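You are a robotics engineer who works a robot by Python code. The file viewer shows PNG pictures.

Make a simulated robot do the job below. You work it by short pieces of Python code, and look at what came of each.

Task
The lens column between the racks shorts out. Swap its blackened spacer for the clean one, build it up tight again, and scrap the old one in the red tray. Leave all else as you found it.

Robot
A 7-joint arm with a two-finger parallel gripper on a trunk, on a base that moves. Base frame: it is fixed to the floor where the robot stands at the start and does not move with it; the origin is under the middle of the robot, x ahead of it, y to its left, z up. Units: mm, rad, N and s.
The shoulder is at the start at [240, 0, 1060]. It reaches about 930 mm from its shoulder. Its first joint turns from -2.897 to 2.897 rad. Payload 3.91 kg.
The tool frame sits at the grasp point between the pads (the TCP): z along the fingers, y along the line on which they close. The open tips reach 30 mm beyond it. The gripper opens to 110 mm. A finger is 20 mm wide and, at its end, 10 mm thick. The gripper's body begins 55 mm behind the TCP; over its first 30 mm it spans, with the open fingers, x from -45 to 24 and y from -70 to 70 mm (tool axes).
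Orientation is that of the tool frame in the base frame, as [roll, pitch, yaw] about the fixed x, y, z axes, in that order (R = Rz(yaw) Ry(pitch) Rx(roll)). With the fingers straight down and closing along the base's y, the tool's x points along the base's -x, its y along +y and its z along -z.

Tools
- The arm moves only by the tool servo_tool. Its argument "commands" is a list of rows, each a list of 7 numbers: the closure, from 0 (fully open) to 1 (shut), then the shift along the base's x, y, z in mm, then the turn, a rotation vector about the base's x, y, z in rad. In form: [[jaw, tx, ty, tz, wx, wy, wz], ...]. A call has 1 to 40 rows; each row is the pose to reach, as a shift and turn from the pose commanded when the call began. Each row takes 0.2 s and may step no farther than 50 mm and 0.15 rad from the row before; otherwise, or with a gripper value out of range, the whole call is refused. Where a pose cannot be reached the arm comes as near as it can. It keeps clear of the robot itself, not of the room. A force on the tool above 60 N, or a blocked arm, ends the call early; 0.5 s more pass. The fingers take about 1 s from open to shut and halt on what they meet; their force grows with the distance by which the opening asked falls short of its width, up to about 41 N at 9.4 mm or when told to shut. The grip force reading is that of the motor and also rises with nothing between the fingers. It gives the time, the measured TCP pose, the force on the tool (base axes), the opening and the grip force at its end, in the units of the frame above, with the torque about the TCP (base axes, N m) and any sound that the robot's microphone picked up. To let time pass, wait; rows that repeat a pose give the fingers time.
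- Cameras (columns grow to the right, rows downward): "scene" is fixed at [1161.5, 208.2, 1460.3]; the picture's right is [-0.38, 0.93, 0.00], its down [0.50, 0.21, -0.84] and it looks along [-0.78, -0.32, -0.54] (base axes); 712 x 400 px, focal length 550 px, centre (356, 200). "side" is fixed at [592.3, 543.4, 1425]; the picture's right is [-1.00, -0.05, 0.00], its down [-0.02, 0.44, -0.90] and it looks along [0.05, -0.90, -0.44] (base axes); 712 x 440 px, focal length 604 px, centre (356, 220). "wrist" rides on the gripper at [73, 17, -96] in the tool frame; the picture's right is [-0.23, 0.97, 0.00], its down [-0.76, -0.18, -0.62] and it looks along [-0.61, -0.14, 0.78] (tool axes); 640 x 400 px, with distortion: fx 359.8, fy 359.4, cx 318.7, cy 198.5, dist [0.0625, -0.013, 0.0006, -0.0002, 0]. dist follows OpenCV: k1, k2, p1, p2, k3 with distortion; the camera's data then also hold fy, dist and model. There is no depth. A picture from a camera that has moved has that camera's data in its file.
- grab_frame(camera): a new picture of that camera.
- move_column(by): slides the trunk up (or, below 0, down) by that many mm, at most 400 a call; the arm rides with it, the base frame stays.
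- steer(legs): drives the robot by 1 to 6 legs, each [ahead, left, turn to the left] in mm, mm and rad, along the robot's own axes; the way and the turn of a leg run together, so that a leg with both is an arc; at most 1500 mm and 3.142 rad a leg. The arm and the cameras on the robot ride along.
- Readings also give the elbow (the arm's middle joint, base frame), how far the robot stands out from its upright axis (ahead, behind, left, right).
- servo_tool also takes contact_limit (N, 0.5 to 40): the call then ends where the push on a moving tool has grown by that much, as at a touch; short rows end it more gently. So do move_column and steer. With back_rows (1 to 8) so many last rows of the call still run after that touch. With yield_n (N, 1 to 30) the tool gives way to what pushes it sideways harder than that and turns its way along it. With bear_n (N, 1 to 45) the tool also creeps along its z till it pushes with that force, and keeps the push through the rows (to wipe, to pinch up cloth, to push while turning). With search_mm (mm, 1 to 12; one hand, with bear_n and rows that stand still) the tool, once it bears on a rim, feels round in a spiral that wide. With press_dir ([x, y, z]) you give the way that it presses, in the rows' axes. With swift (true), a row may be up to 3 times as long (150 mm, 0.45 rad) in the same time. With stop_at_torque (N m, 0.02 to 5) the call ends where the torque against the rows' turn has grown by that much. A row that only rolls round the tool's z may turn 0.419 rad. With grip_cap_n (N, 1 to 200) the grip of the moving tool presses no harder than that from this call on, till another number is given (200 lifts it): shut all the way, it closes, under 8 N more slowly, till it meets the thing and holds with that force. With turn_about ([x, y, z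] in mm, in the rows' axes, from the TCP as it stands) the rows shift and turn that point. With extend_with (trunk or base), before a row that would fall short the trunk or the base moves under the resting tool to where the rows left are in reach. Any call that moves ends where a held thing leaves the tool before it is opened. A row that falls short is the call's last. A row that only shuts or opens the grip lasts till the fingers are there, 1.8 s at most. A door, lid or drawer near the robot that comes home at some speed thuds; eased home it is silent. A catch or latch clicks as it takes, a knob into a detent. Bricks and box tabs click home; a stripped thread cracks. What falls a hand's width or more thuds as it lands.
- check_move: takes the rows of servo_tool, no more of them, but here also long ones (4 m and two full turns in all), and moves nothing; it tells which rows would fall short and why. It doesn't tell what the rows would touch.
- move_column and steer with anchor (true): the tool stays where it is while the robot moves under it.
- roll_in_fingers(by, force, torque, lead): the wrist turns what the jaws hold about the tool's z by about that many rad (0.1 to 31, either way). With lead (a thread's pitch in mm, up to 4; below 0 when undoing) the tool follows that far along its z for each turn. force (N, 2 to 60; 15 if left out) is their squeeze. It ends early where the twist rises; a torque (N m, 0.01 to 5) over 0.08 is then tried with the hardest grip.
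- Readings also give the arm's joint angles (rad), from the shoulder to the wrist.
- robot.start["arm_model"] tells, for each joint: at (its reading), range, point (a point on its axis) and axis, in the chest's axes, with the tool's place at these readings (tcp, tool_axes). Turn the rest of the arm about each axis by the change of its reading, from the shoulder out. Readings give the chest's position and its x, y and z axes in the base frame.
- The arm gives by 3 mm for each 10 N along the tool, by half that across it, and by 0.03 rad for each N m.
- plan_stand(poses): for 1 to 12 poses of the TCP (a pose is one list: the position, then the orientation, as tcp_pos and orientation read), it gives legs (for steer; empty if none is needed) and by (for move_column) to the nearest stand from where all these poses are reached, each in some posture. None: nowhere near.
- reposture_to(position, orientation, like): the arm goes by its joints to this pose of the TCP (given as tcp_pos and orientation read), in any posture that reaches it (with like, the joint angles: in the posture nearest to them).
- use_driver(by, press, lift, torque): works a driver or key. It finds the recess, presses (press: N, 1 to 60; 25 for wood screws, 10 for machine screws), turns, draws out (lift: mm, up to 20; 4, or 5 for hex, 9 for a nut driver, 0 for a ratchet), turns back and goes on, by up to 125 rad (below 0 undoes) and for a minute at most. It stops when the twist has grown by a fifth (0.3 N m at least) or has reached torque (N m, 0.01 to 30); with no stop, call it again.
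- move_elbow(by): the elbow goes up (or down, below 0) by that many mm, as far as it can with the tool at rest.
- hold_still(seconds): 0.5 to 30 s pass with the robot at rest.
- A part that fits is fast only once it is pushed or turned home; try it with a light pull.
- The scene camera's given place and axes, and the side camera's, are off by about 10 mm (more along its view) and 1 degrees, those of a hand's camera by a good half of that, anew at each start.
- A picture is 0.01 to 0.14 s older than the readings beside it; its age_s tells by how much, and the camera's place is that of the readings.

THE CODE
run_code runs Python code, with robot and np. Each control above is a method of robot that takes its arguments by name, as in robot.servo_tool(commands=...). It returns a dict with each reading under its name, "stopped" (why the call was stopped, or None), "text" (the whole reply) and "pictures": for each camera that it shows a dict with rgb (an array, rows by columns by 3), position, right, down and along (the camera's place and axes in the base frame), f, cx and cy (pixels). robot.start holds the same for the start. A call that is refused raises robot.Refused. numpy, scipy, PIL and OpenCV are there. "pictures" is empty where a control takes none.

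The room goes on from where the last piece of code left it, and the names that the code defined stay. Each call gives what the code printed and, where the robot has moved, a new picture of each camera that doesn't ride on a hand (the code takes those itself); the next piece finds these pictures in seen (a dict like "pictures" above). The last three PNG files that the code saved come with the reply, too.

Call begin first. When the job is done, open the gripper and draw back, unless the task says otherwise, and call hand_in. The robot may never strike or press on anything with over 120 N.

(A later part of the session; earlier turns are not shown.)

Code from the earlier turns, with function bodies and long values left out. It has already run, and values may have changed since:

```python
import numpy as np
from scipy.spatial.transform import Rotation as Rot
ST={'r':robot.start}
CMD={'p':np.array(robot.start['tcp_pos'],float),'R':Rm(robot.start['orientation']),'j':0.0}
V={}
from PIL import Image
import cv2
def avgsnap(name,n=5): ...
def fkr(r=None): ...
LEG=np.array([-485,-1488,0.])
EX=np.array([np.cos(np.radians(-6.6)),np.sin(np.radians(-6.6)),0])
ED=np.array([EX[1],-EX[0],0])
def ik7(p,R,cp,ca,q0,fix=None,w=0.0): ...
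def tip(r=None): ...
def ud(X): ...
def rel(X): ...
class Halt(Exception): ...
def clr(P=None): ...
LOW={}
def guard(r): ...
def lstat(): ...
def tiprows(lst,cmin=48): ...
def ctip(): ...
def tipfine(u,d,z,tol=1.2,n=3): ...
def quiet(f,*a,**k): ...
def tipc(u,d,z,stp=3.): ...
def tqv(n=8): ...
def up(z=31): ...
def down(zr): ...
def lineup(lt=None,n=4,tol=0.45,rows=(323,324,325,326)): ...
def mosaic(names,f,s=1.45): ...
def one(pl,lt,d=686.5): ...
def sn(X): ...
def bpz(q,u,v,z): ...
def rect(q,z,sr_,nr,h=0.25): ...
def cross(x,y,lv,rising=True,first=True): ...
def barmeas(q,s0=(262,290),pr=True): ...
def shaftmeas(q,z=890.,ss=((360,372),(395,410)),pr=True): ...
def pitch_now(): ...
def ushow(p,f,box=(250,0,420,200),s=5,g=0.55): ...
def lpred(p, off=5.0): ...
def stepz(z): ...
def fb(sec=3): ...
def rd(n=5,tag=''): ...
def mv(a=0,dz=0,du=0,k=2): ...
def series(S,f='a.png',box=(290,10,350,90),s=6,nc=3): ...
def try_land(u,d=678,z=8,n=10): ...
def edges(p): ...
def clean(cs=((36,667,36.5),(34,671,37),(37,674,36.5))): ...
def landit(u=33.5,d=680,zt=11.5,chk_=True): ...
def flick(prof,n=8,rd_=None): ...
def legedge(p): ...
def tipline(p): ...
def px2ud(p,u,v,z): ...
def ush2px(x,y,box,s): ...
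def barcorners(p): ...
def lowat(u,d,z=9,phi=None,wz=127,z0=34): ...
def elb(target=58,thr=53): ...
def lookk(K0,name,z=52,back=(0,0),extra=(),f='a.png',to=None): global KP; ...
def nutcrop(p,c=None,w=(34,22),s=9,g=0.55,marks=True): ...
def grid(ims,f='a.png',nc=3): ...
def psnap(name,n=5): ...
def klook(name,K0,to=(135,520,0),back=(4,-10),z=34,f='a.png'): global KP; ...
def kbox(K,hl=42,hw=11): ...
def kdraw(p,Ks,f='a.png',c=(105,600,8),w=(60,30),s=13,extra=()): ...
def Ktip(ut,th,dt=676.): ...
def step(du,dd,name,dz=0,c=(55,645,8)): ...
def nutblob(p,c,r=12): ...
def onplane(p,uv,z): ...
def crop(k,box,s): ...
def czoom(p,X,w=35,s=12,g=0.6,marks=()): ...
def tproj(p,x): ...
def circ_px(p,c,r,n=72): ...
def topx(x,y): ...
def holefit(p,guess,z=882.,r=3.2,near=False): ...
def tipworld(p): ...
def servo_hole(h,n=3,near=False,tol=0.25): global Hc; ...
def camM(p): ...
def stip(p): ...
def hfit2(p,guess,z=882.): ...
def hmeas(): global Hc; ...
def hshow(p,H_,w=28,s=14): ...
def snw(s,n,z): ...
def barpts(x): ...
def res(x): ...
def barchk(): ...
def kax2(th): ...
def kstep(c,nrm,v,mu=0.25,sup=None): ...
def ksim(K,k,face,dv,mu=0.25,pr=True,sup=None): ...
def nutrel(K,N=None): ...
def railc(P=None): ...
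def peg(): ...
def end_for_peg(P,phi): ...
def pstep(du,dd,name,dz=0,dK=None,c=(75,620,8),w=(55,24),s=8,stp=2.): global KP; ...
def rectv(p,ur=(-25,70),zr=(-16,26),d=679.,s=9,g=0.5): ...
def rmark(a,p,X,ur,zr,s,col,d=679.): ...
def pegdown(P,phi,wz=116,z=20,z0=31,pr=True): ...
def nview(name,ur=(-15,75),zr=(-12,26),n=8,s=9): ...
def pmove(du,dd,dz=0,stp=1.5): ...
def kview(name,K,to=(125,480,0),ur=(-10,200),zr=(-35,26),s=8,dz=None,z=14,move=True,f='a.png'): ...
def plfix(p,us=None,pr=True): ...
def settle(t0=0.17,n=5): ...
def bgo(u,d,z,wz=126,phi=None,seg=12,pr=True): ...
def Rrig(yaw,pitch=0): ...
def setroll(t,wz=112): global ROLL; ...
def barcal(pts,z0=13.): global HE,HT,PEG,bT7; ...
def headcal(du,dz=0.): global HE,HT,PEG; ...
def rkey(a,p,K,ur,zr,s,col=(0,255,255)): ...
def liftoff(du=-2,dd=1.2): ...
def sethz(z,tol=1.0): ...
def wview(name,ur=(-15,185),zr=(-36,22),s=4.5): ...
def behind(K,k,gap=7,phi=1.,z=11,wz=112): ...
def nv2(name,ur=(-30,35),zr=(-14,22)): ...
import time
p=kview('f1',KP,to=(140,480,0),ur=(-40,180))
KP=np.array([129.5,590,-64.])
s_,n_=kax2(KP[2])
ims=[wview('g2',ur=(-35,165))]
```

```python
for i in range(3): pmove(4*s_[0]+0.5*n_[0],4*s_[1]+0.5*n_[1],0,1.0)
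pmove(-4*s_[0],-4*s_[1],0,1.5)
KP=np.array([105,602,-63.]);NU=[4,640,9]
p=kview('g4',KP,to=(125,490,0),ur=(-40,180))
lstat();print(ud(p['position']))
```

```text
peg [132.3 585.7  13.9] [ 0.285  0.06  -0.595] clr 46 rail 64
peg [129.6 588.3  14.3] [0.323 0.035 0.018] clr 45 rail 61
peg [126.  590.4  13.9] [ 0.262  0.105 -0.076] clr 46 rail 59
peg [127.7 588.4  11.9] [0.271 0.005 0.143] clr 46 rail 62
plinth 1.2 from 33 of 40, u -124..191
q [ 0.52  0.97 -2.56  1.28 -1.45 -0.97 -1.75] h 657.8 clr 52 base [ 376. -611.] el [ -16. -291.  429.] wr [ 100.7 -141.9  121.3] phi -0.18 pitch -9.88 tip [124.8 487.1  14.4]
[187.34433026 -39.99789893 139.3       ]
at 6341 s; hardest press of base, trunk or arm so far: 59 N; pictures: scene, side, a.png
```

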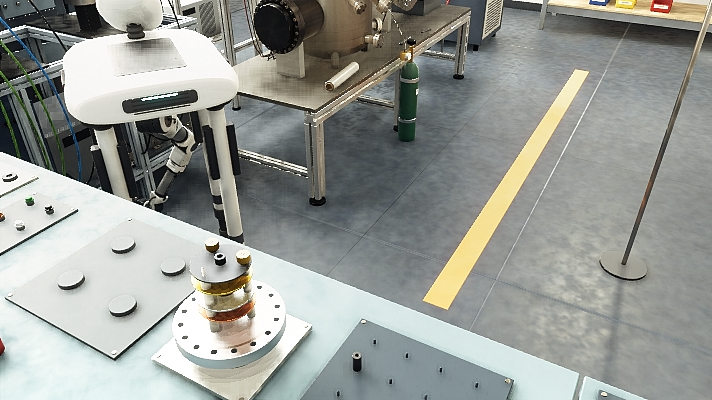

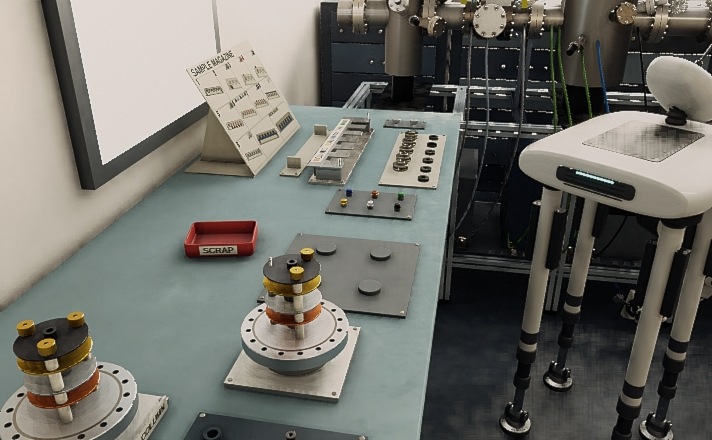

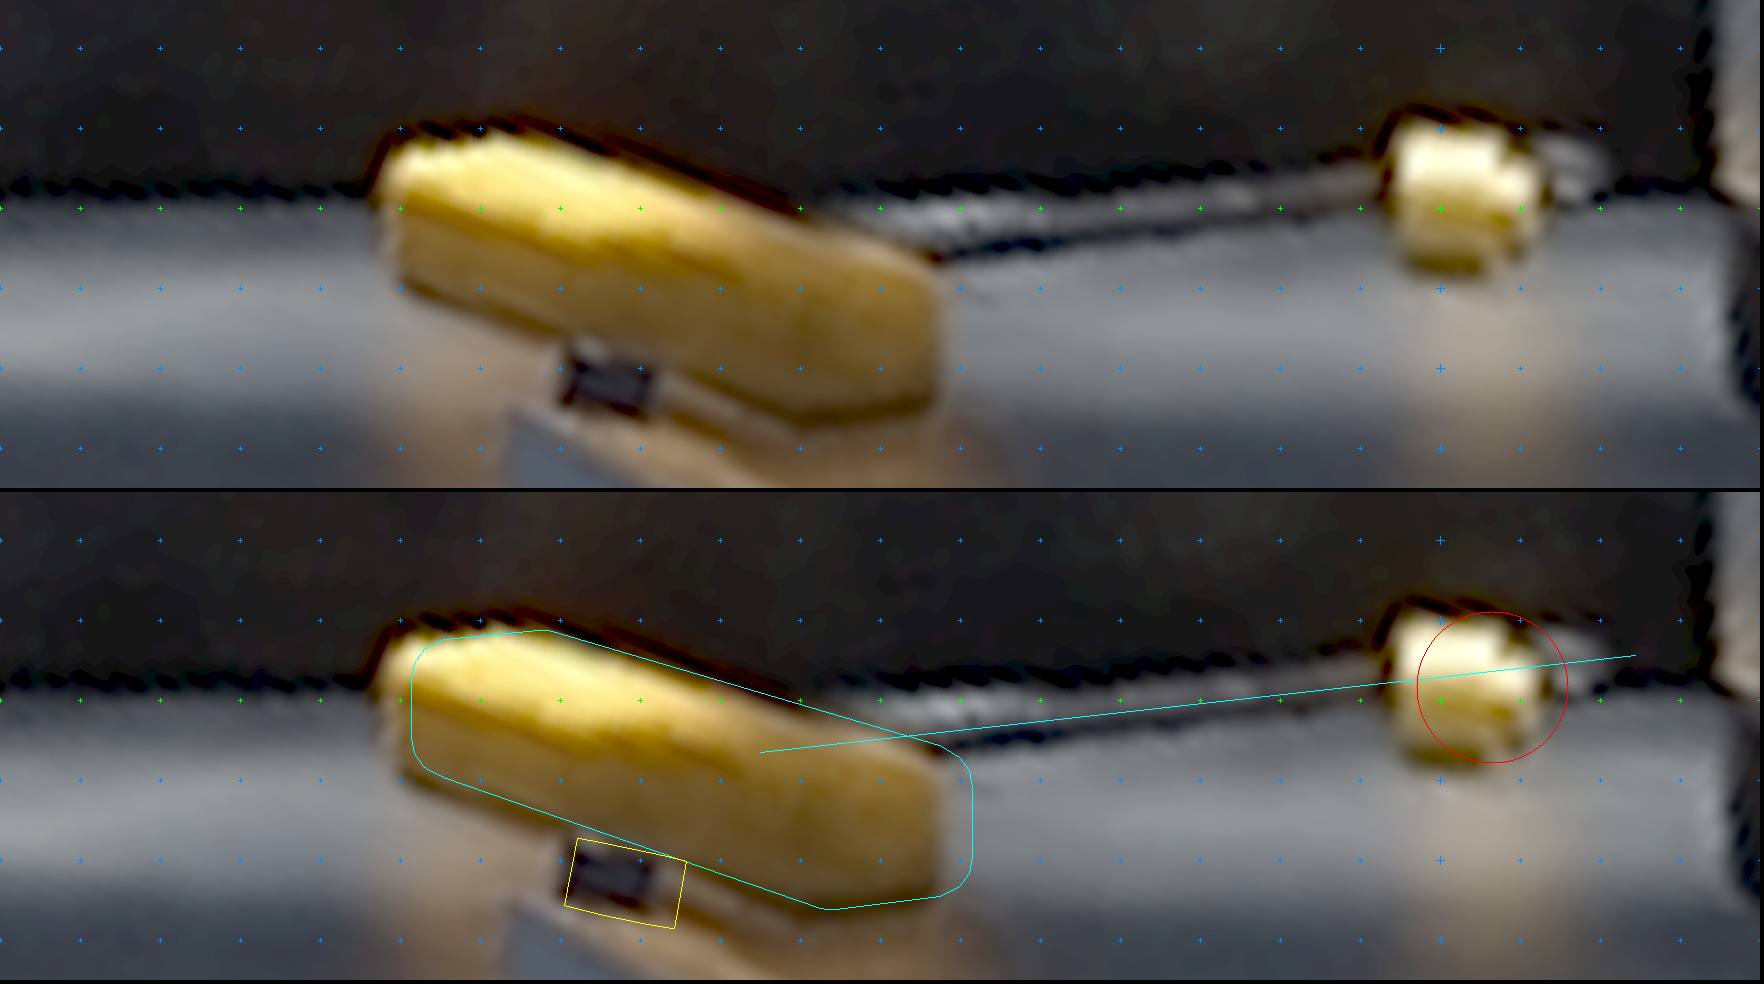

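```python
KP=np.array([108,601,-63.5]);NU=[6,638,9];s_,n_=kax2(KP[2]);P=KP[:2]-35.5*n_+18*s_;print(P)
pegdown(P,-2,wz=112,z=22);sethz(20.0,0.8);elb()
a=wview('h0',ur=(-35,165));ims=[rkey(a,V['h0'],KP,(-35,165),(-36,22),4.5)]
for i in range(3):
    pmove(-4.5*s_[0],-4.5*s_[1],0,1.5);ims.append(wview('h1%d'%i,ur=(-35,165)))
grid(ims,nc=2,f='a.png');lstat()
```

```text
[ 76.05115913 577.2613908 ]
peg [ 74.7 578.3  27.6] wanted [ 76.1 577.3] end z 25.8 [ 0.29  -0.02   0.075] clr 44 rail 74
end z 17.9 [0.328 0.01  0.566] peg [ 74.9 578.5  21.3]
peg [ 78.  577.6  22.2] [ 0.28  -0.08   0.203] clr 49 rail 72
peg [ 83.4 575.6  21.8] [ 0.293 -0.08   0.338] clr 50 rail 74
peg [ 88.8 572.8  21.6] [ 0.288 -0.02  -0.078] clr 47 rail 77
q [ 0.23  0.93 -2.46  0.9  -1.38 -0.95 -1.52] h 656.8 clr 52 base [ 376. -611.] el [  39. -227.  421.] wr [ 82.7 -47.7 108.9] phi -1.96 pitch -8.27 tip [ 87.3 584.5  19.7]
at 6373 s; hardest press of base, trunk or arm so far: 59 N; pictures: scene, side, a.png
```

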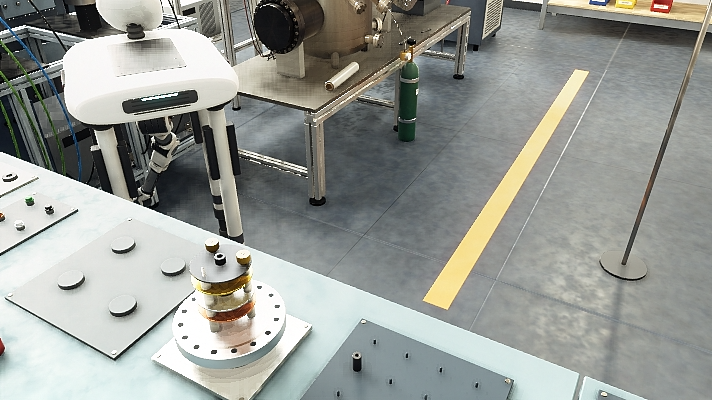

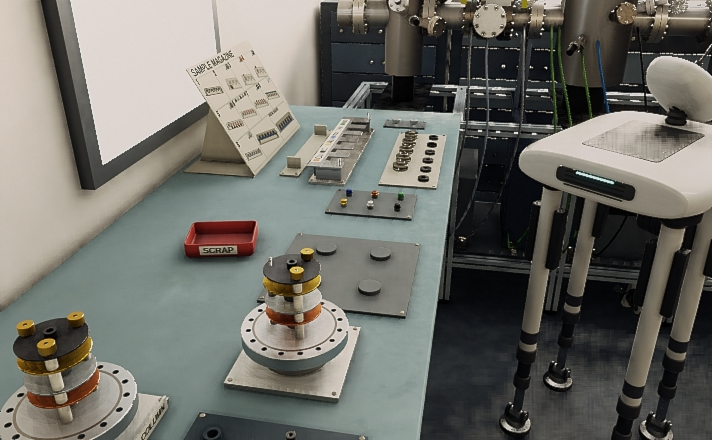

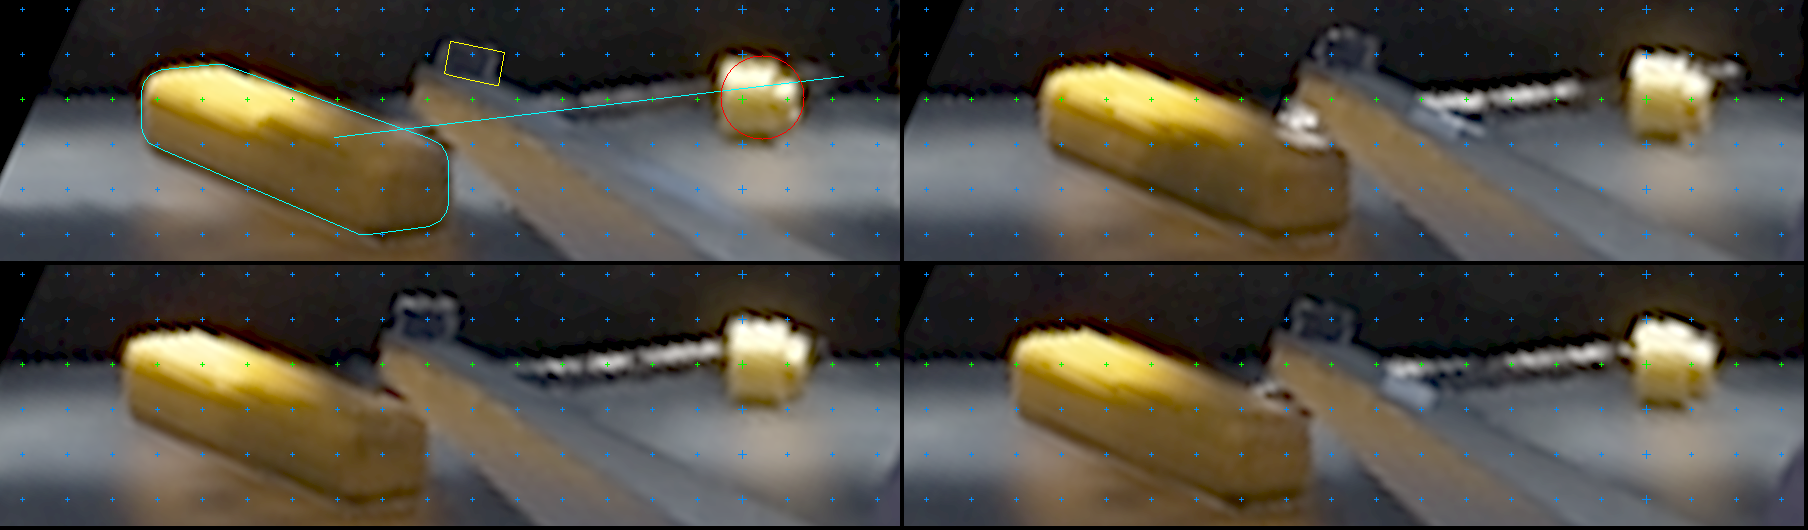

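```python
liftoff(-3,1.4)
KP=np.array([116,597.5,-64.]);s_,n_=kax2(KP[2])
quiet(tipc,*ctip()[:2],31);elb();bgo(60,581,31,112,-4,seg=15,pr=False);elb();quiet(tipfine,60,581,27,1.5,1)
dz=11-ud(tip())[2];quiet(tiprows,[(0,0,dz*(i+1)/6) for i in range(6)]+[(0,0,dz)]*2,cmin=41);elb();sethz(10.8,1.0);elb(60,56);lstat()
p=plfix(avgsnap('h2',10));V['h2']=p
a=rectv(p,(-50,170),(-35,26),s=8);b=rkey(a.copy(),p,KP,(-50,170),(-35,26),8);grid([a,b],nc=1,f='a.png')
def yawrows(angs,cmin=41,swift=False):
    """turns about the upright through the wrist; angs in degrees, + to the left (+u)"""
    p0,R0=CMD['p'],CMD['R'];w0=p0-R0.apply([0,0,205]);sg=np.sign(np.cross(ED,EX)[2]);rows=[];r=ST['r'];off=np.array(r['tcp_pos'])-fkr()[2];q=np.array(r['joint angles'])
    for a_ in angs:
        dR=Rot.from_rotvec([0,0,sg*np.radians(a_)]);R=dR*R0;p_=w0+dR.apply(p0-w0);rows.append([1.0,*map(float,p_-p0),*map(float,dR.as_rotvec())])
        q,e,P=ik7(p_-off,R,r['chest position'],r['chest axes'],q,w=5.)
        if clr(P)<cmin: raise Halt('clearance %.0f'%clr(P))
    t=robot.check_move(commands=rows)['text']
    if 'every row' not in t: print(t);raise Halt('reach')
    r=robot.servo_tool(commands=rows);ST['r']=r;guard(r);CMD['p']=p_;CMD['R']=R;LOW['p']=rel(p_);LOW['R']=Rot.from_euler('z',-r['robot x, y, heading'][2])*R
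    lstat();print([l for l in r['text'].split('\n') if 'sound' in l or 'heard' in l]);return r
```

```text
end z 10.9 [ 0.286  0.    -0.279] peg [ 62.6 566.7  12.8]
q [ 0.24  0.94 -2.47  0.91 -1.33 -0.96 -1.54] h 656.6 clr 53 base [ 376. -611.] el [  36. -227.  422.] wr [ 80.6 -51.6 109.7] phi -4.04 pitch -9.08 tip [ 62.3 579.   11.6]
plinth 2.4 from 27 of 28, u -145..74
at 6390 s; hardest press of base, trunk or arm so far: 59 N; pictures: scene, side, a.png
```

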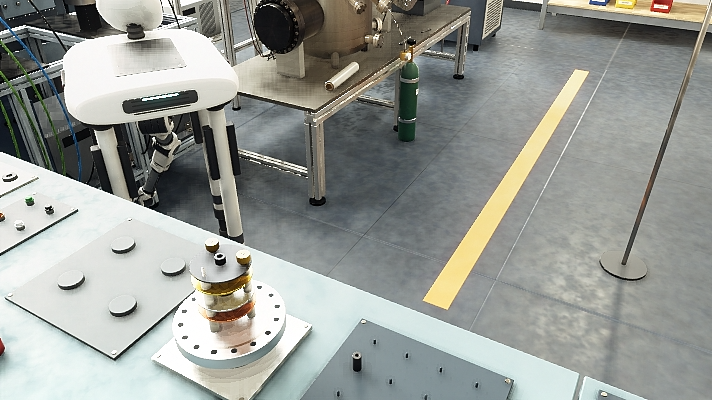

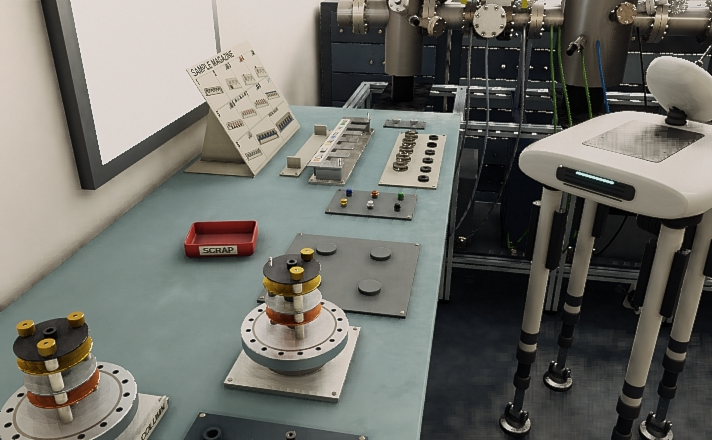

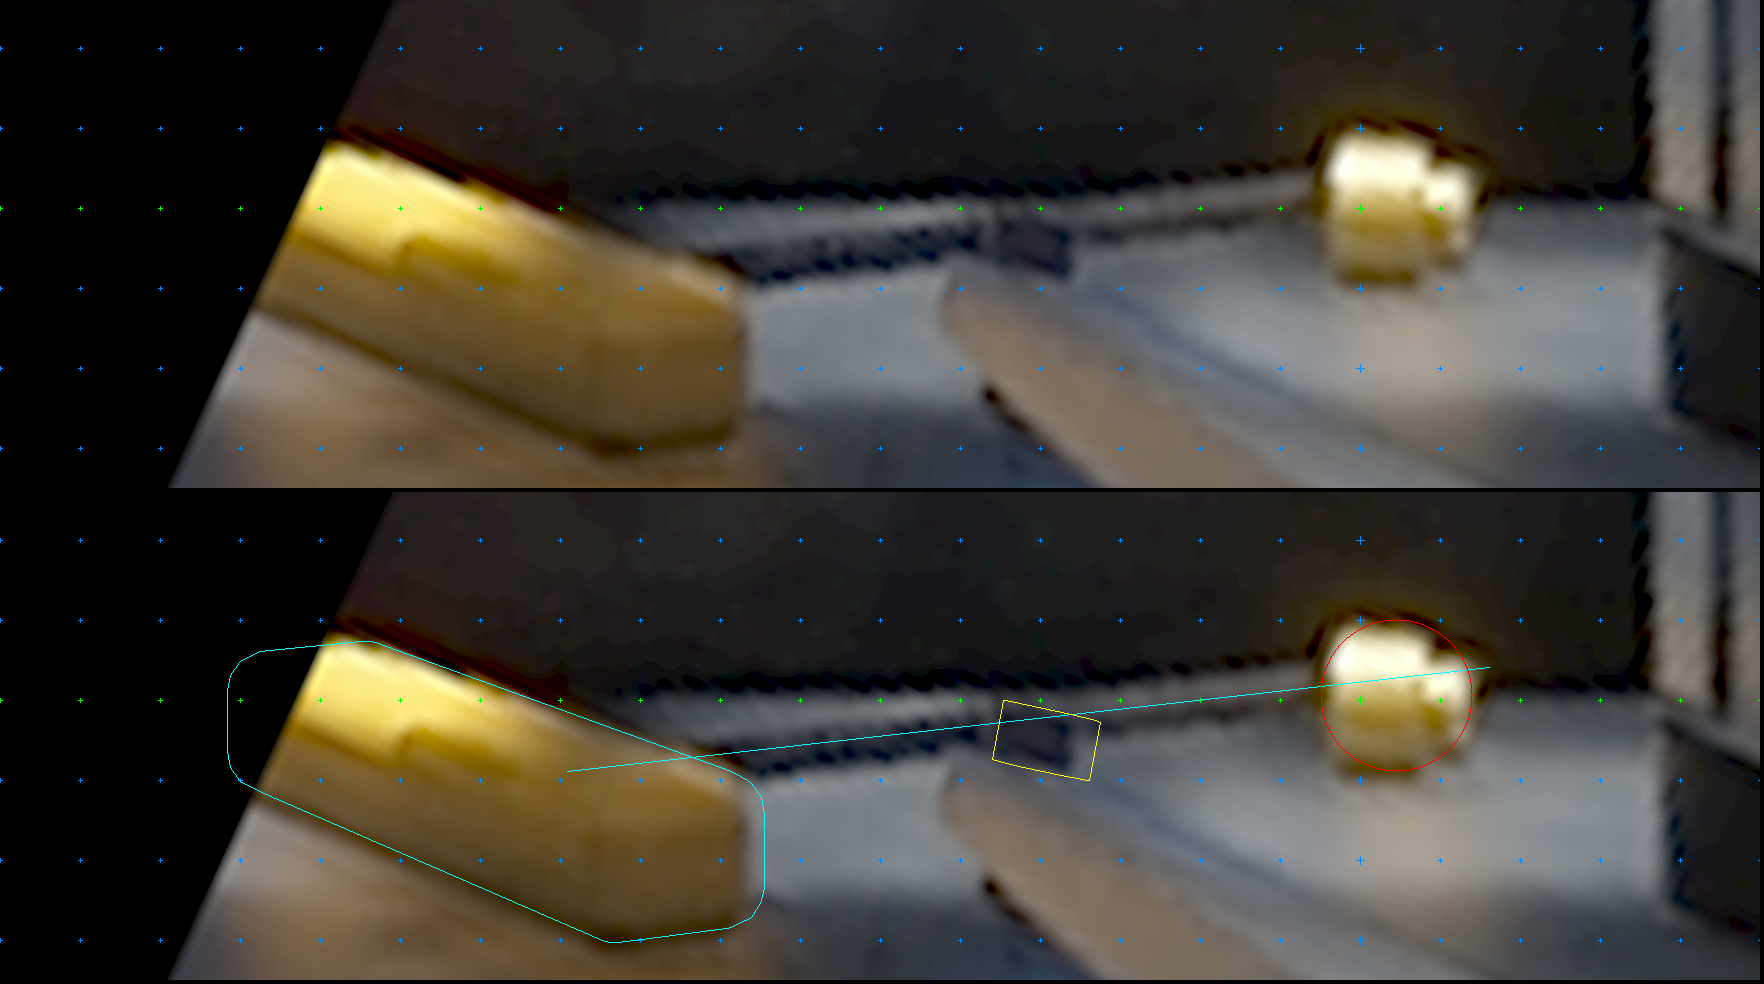

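```python
r=yawrows([4.4]*4);print(tqv(2));elb()
p=plfix(avgsnap('h3',10));V['h3']=p
K=np.array([131,595,-80.])
a=rectv(p,(-50,170),(-45,26),s=7);b=rkey(a.copy(),p,K,(-50,170),(-45,26),7);grid([a,b],nc=1,f='a.png')
im=(255*(p['rgb']/255.)**0.55).astype(np.uint8)
Image.fromarray(cv2.resize(im,None,fx=2,fy=2,interpolation=cv2.INTER_CUBIC)).save('b.png')
```

```text
q [ 0.23  0.94 -2.47  0.9  -1.43 -0.94 -1.48] h 656.8 clr 53 base [ 376. -611.] el [  37. -227.  422.] wr [ 77.7 -49.6 109.6] phi 0.49 pitch -9.14 tip [109.4 580.4  10.9]
[]
[ 0.278  0.005 -0.291]
plinth 0.9 from 40 of 52, u -34..182
at 6393 s; hardest press of base, trunk or arm so far: 59 N; pictures: scene, side, a.png, b.png
```

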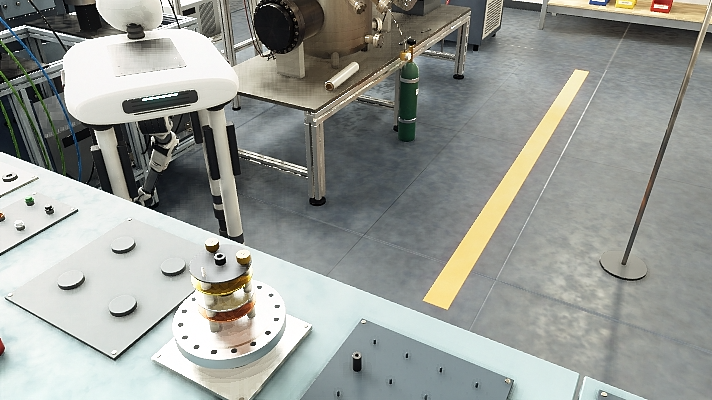

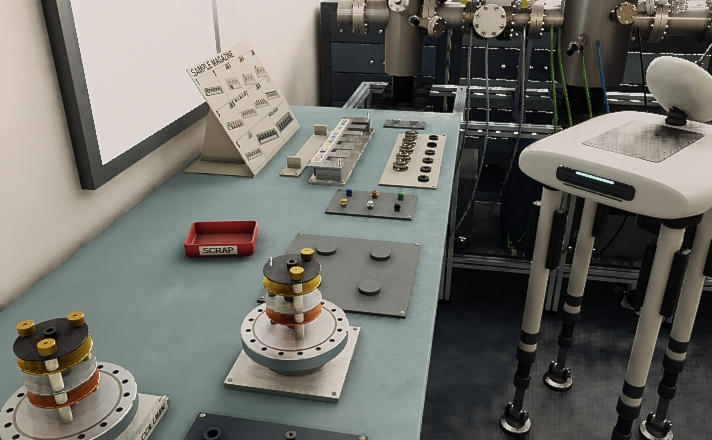

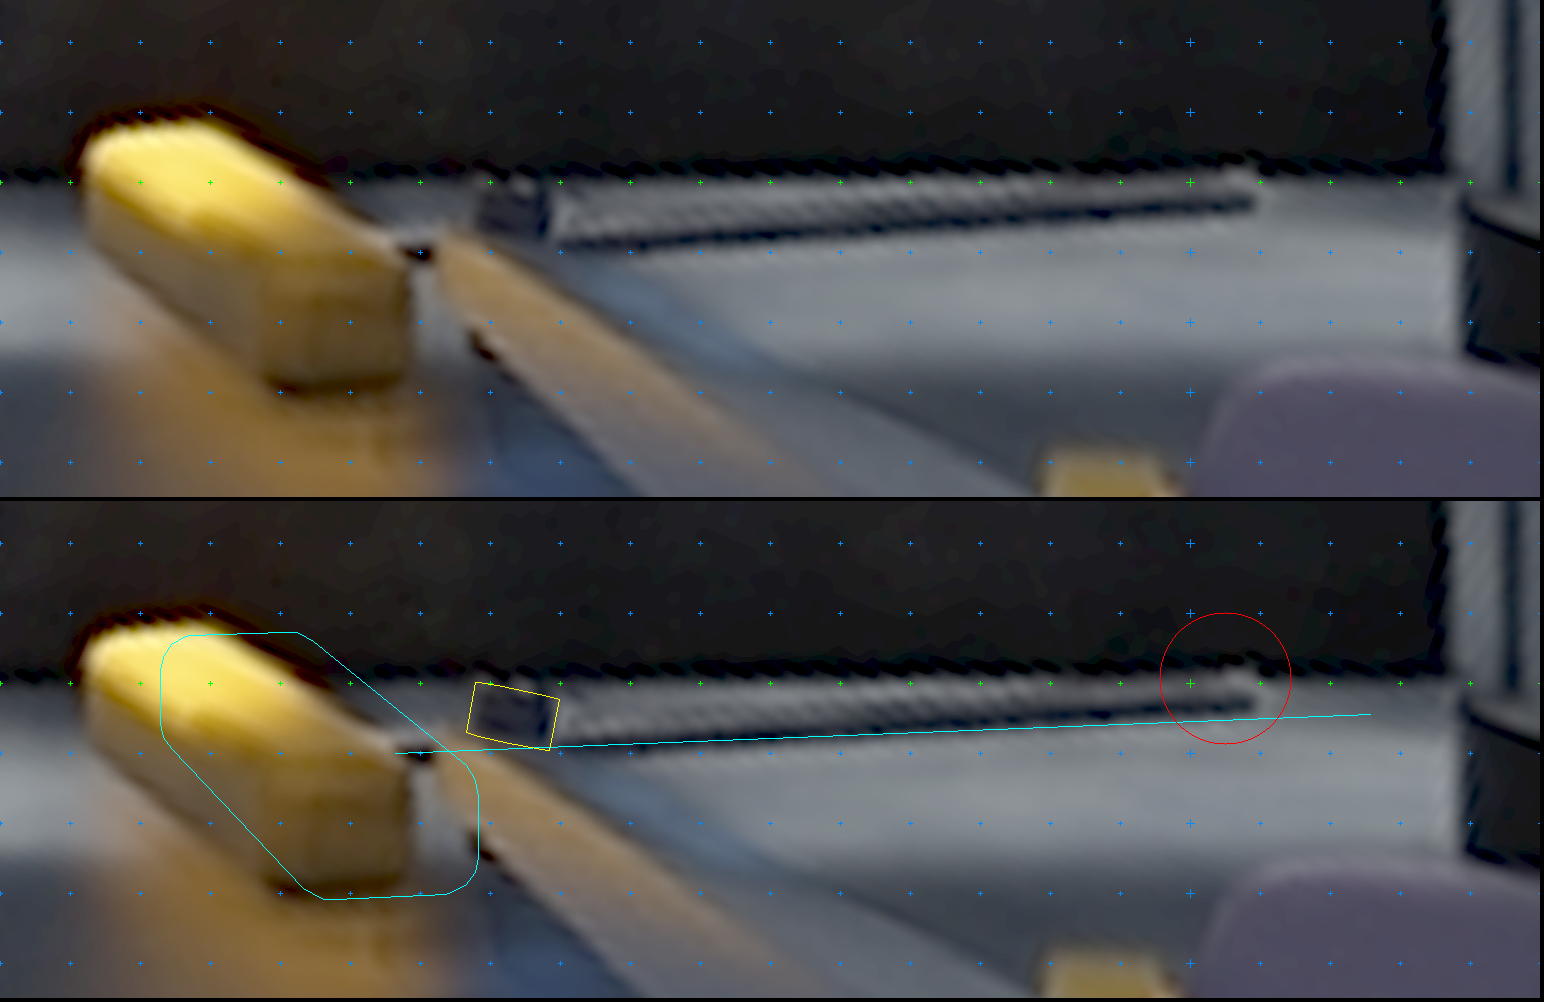

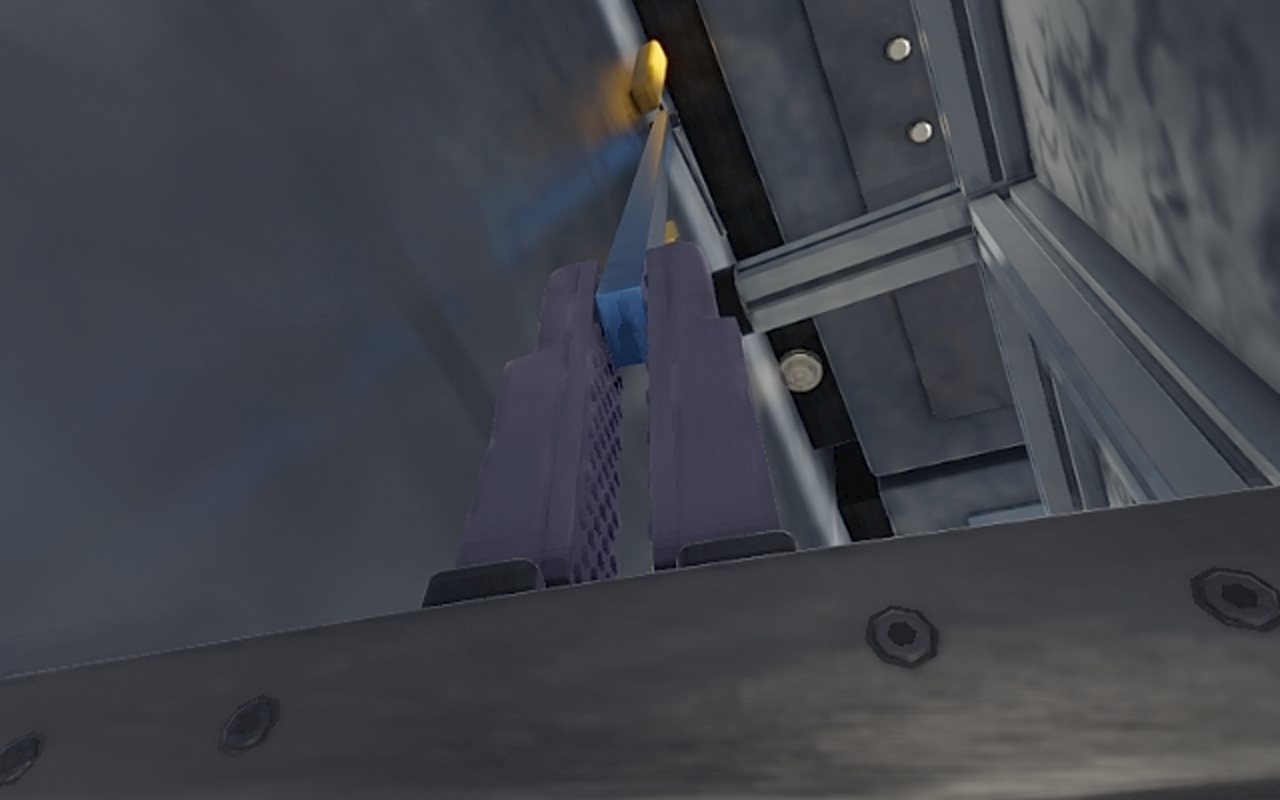

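```python
robot.hold_still(seconds=3)
quiet(tipc,ctip()[0]-3,ctip()[1],34);elb();lstat()
p=plfix(avgsnap('h4',6));V['h4']=p
a=rectv(p,(-60,200),(-110,26),s=5);Image.fromarray(a).save('a.png')
im=(255*(p['rgb']/255.)**0.55).astype(np.uint8)
Image.fromarray(cv2.resize(im,None,fx=2,fy=2,interpolation=cv2.INTER_CUBIC)).save('b.png');print(ud(p['position']))
```

```text
q [ 0.27  0.93 -2.44  0.92 -1.49 -0.95 -1.49] h 657.3 clr 51 base [ 376. -611.] el [  31. -236.  420.] wr [ 75.3 -54.3 112.6] phi 0.45 pitch -7.29 tip [106.5 578.6  34.1]
plinth 2.6 from 32 of 43, u -34..191
[160.78937645  43.70899701 135.        ]
at 6399 s; hardest press of base, trunk or arm so far: 59 N; pictures: scene, side, a.png, b.png
```

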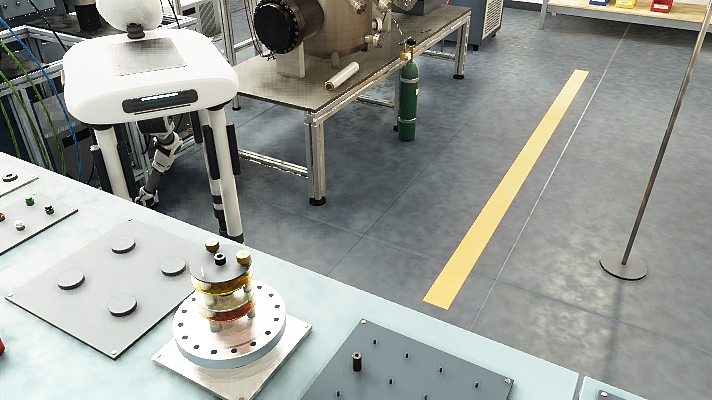

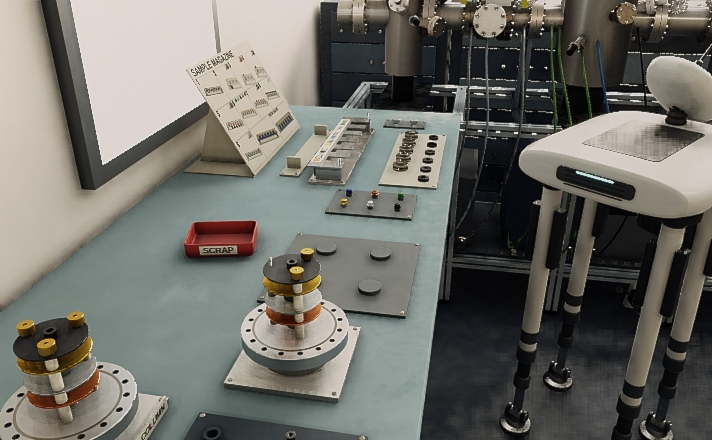

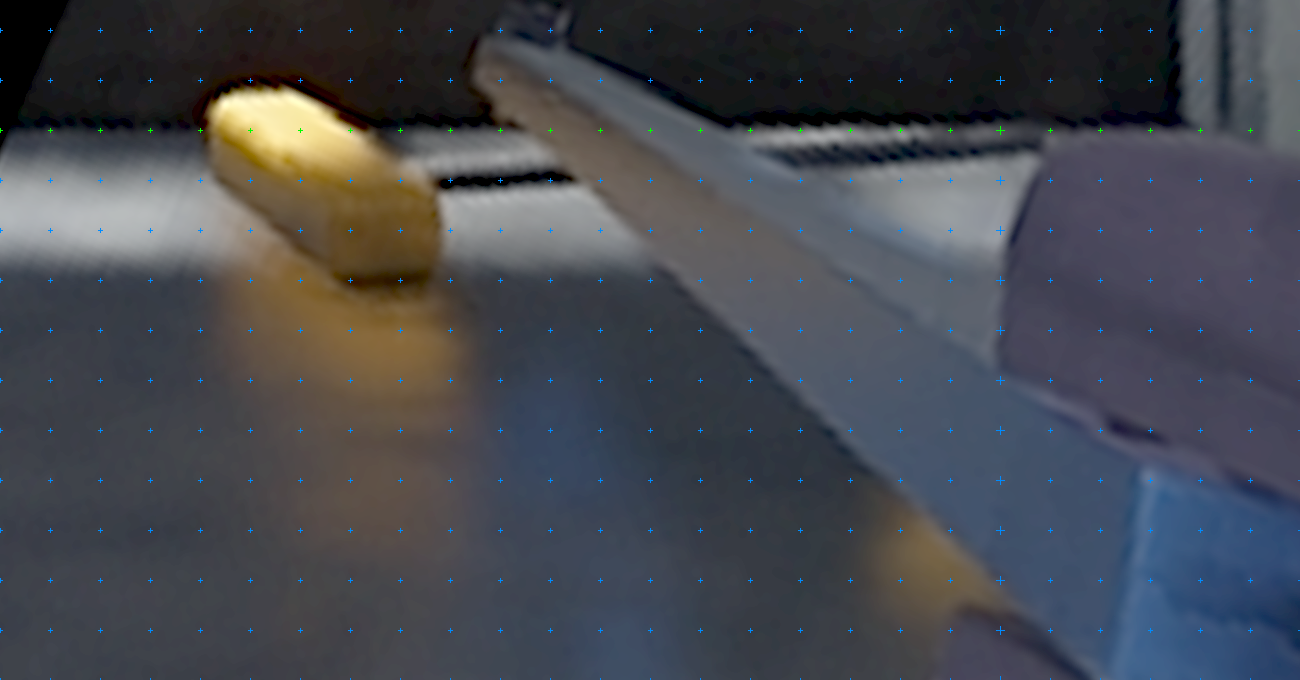

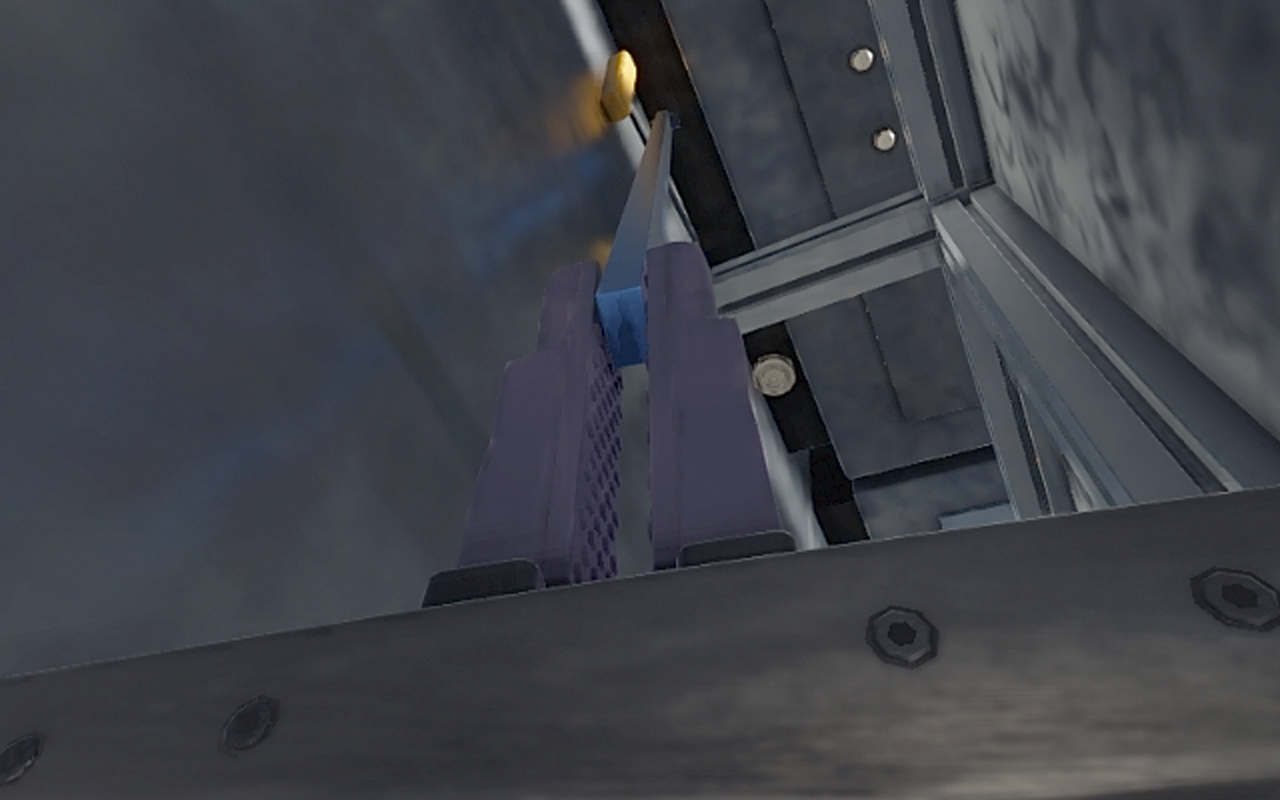

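```python
print(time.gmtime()[3:5])
a=rectv(V['h3'],(-380,-60),(-30,80),s=5,g=0.45);b=rectv(V['h2'],(-380,-60),(-30,80),s=5,g=0.45);grid([a,b],nc=1,f='a.png')
print(ud(V['h3']['position']),ud(V['h2']['position']));print(list(V.keys())[-150:])
```

```text
(9, 29)
[164.74152961  48.28507453 128.4       ] [157.00225912  53.60989304 129.6       ]
['pk2', 'pk3', 'pk4', 'pk5', 'pk6', 'pk7', 'pk8', 'pk9', 'pk10', 'pk11', 'pk12', 't', 's2', 's3', 's4', 's5', 's6', 's7', 's8', 'ta', 'nv0', 'nv1', 'nv2', 'nv3', 's9', 'pu0', 'pl1', 'pl2', 'pl3', 'pm0', 'pm1', 'pm2', 'pm3', 'pn0', 'pn1', 'po0', 'po1', 'po2', 'po3', 'pq0', 'pq1', 'pq2', 'pq3', 'ps0', 'ps1', 'pt24', 'pt5', 'pu1', 'pu2', 'pu3', 'pv0', 'bs0', 'bs1', 'sc0', 'sc1', 'sc2', 'sc3', 'sc4', 'sc5', 'sc6', 'sc7', 'sh0', 'sh', 'sh1', 'sh2', 'bs2', 'bs3', 'bg0', 'bg1', 'bg2', 'bchk', 'pw0', 'px24', 'px15', 'py1', 'py2', 'py3', 'py4', 'pz0', 'pz1', 'qa0', 'qa1', 'qa2', 'qa3', 'qb0', 'qc0', 'qc1', 'qc2', 'qc3', 'qd0', 'qe0', 'qe1', 'qe2', 'qe3', 'qe4', 'qe5', 'qe6', 'qf0', 'qg0', 'qg1', 'qg2', 'qg3', 'qh0', 'qi0', 'qi1', 'qi2', 'qi3', 'qj0', 'qk0', 'qk1', 'qk2', 'qk3', 'qk4', 'qk5', 'ql0', 'ql1', 'qm0', 'qm1', 'qm2', 'qn0', 'qn1', 'qo0', 'qp0', 'qp1', 'qp2', 'qp3', 'qp4', 'qp5', 'c21', 'c22', 'd10', 'd11', 'd12', 'e1', 'e2', 'e30', 'e31', 'e32', 'e33', 'e4', 'e5', 'e6', 'e7', 'g12', 'g30', 'g31', 'g32', 'h10', 'h11', 'h12']
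at 6399 s; hardest press of base, trunk or arm so far: 59 N; pictures: a.png
```

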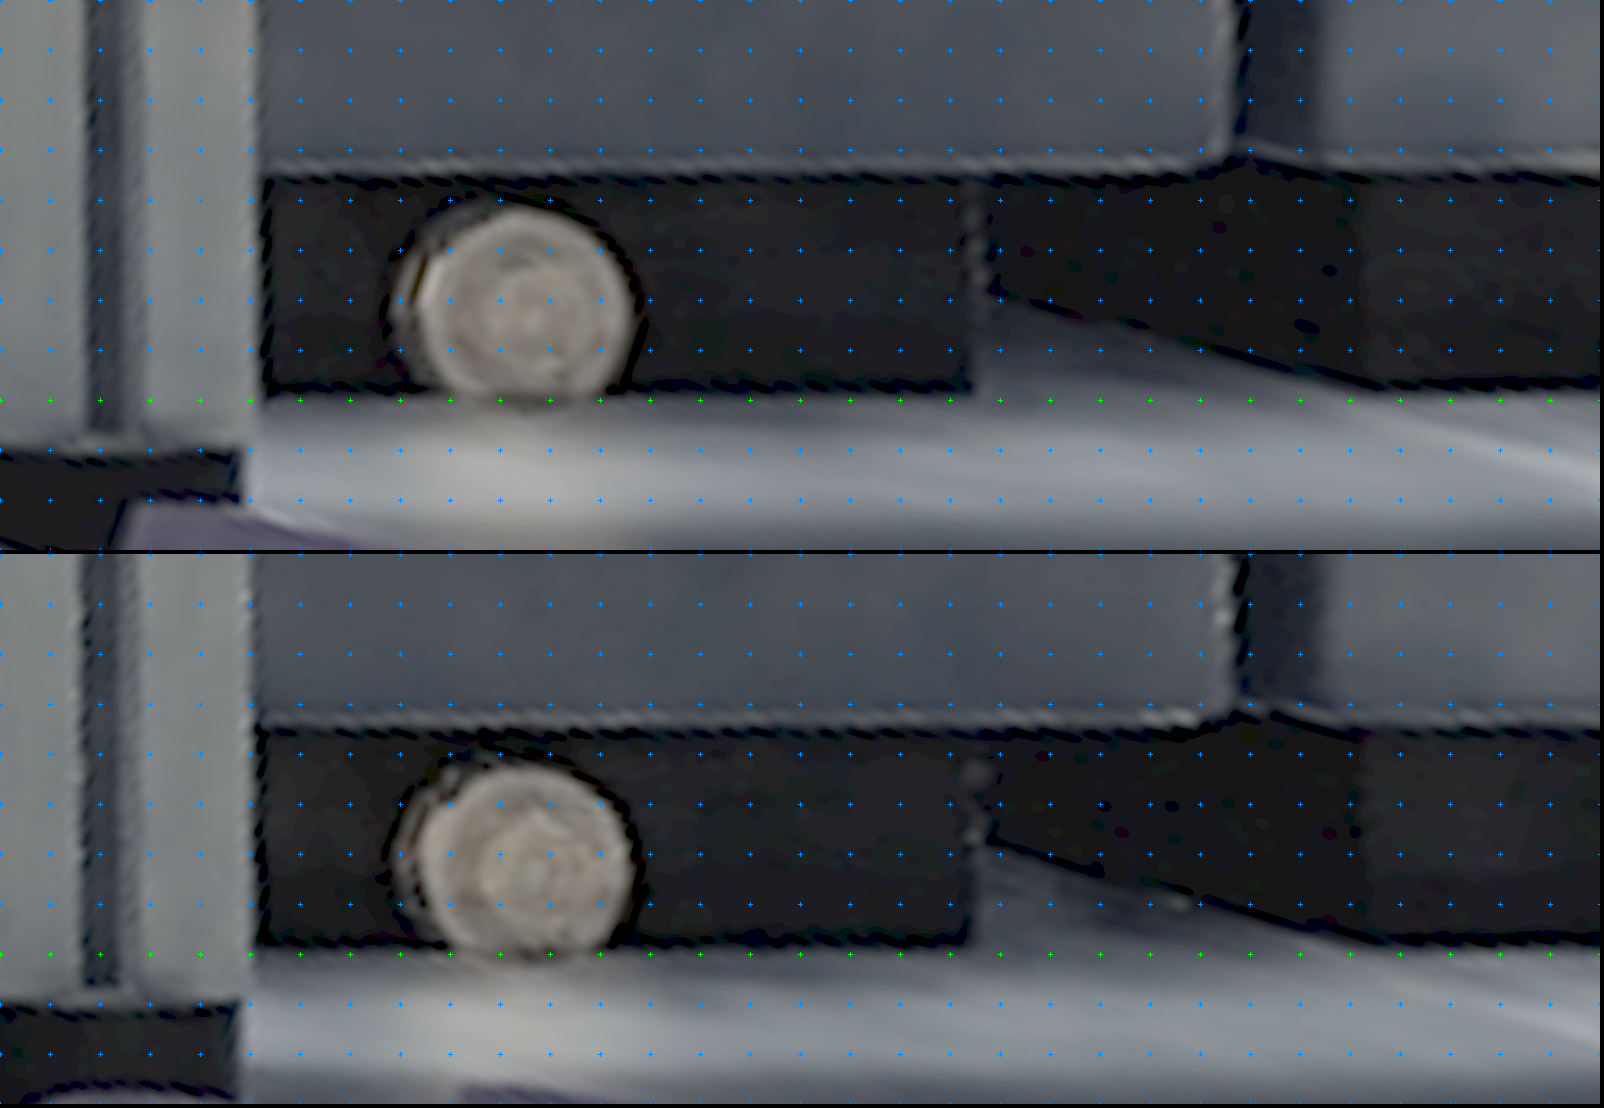

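```python
bgo(90,470,40,120,-1,seg=20,pr=False);bgo(60,400,36,123,-4,seg=20)
p=plfix(avgsnap('i1',6));V['i1']=p
def floorv(p,ur=(-50,250),dr=(300,690),z=9,s=3,g=0.5):
    us=np.arange(ur[1],ur[0],-1/s);ds=np.arange(dr[1],dr[0],-1/s);U,Dd=np.meshgrid(us,ds);X=LEG+U[...,None]*EX+Dd[...,None]*ED+z*np.array([0,0,1.])
    Y=(X.reshape(-1,3)-p['position'])@camM(p);K=np.array([[p['f'],0,p['cx']],[0,p['fy'],p['cy']],[0,0,1]]);uv=cv2.projectPoints(Y,np.zeros(3),np.zeros(3),K,np.array(p['dist']))[0].reshape(*U.shape,2).astype(np.float32)
    a=cv2.remap(p['rgb'],uv[...,0],uv[...,1],cv2.INTER_CUBIC);a=(255*(a/255.)**g).astype(np.uint8)
    for u in range(int(np.ceil(ur[0]/50))*50,int(ur[1])+1,50):
        for d in range(int(np.ceil(dr[0]/50))*50,int(dr[1])+1,50):
            xy=(int((ur[1]-u)*s),int((dr[1]-d)*s));cv2.drawMarker(a,xy,(0,255,0),cv2.MARKER_CROSS,7,1)
            if u%100==0 and d%100==0: cv2.putText(a,'%d,%d'%(u,d),(xy[0]+3,xy[1]-3),0,0.4,(0,255,0))
    return a
def app2ud(p,ua,za,z=9):
    c=ud(p['position']);t=(c[2]-z)/(c[2]-za);return np.array([c[0]+(ua-c[0])*t,c[1]+(679-c[1])*t]).round(1)
Image.fromarray(rectv(p,(-40,180),(-80,26),s=7)).save('a.png');Image.fromarray(floorv(p,s=2.2)).save('b.png');print(ud(p['position']))
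```

```text
predicted clearance 42 err 0.0 [ 0.74  0.94 -2.57  1.34 -1.64 -0.94 -1.74]

Traceback (most recent call last):
  File "code270", line 13, in quiet
    with contextlib.redirect_stdout(b): return f(*a,**k)
                                               ~^^^^^^^^
  File "code305", line 5, in tipw
    return lowt(u,d,z,phi,pitch_for(z,wz,phi),step=step,astep=0.008,hold=2,cmin=cmin,**kw)
  File "code245", line 22, in lowt
    R=Rrig(-96.6+phi,pitch);return lowp(wd(u,d,z)-R.apply(HT),R,**kw)
                                   ~~~~^^^^^^^^^^^^^^^^^^^^^^^^^^^^^^
  File "code245", line 13, in lowp
    if clr(P)<cmin or e>3: print('predicted clearance %.0f err %.1f'%(clr(P),e),q.round(2));raise Halt('too near the base')
                                                                                            ^^^^^^^^^^^^^^^^^^^^^^^^^^^^^^^
Halt: too near the base
at 6412 s; hardest press of base, trunk or arm so far: 59 N; pictures: scene, side
```

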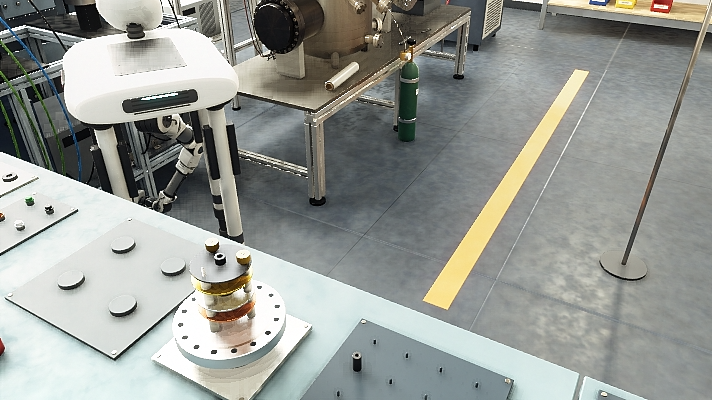

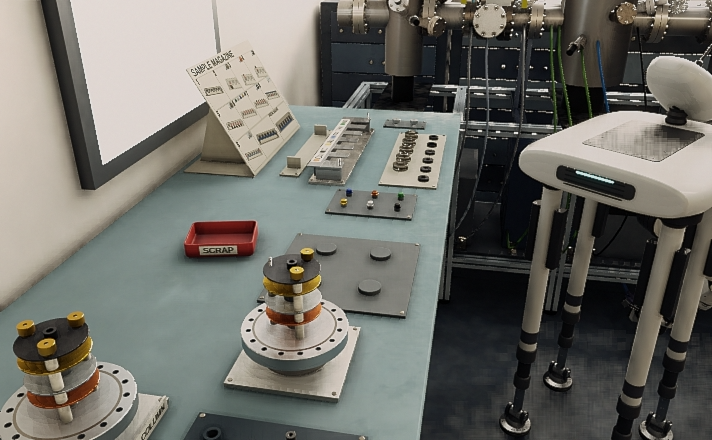

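```python
elb(62,60);lstat()
p=plfix(avgsnap('i1',6));V['i1']=p
def floorv(p,ur=(-50,250),dr=(300,690),z=9,s=3,g=0.5):
    us=np.arange(ur[1],ur[0],-1/s);ds=np.arange(dr[1],dr[0],-1/s);U,Dd=np.meshgrid(us,ds);X=LEG+U[...,None]*EX+Dd[...,None]*ED+z*np.array([0,0,1.])
    Y=(X.reshape(-1,3)-p['position'])@camM(p);K=np.array([[p['f'],0,p['cx']],[0,p['fy'],p['cy']],[0,0,1]]);uv=cv2.projectPoints(Y,np.zeros(3),np.zeros(3),K,np.array(p['dist']))[0].reshape(*U.shape,2).astype(np.float32)
    a=cv2.remap(p['rgb'],uv[...,0],uv[...,1],cv2.INTER_CUBIC);a=(255*(a/255.)**g).astype(np.uint8)
    for u in range(int(np.ceil(ur[0]/50))*50,int(ur[1])+1,50):
        for d in range(int(np.ceil(dr[0]/50))*50,int(dr[1])+1,50):
            xy=(int((ur[1]-u)*s),int((dr[1]-d)*s));cv2.drawMarker(a,xy,(0,255,0),cv2.MARKER_CROSS,7,1)
            if u%100==0 and d%100==0: cv2.putText(a,'%d,%d'%(u,d),(xy[0]+3,xy[1]-3),0,0.4,(0,255,0))
    return a
def app2ud(p,ua,za,z=9):
    c=ud(p['position']);t=(c[2]-z)/(c[2]-za);return np.array([c[0]+(ua-c[0])*t,c[1]+(679-c[1])*t]).round(1)
Image.fromarray(rectv(p,(-40,180),(-80,26),s=7)).save('a.png');print(ud(p['position']))
```

```text
q [ 0.66  0.95 -2.56  1.29 -1.6  -0.97 -1.71] h 659.5 clr 46 base [ 376. -611.] el [ -27. -327.  425.] wr [  75.1 -165.8  117.9] phi -0.85 pitch -7.28 tip [ 91.9 467.7  39.7]
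plinth 1.9 from 45 of 58, u -142..110
[160.36149352 -65.26401303 141.5       ]
at 6412 s; hardest press of base, trunk or arm so far: 59 N; pictures: scene, side, a.png
```

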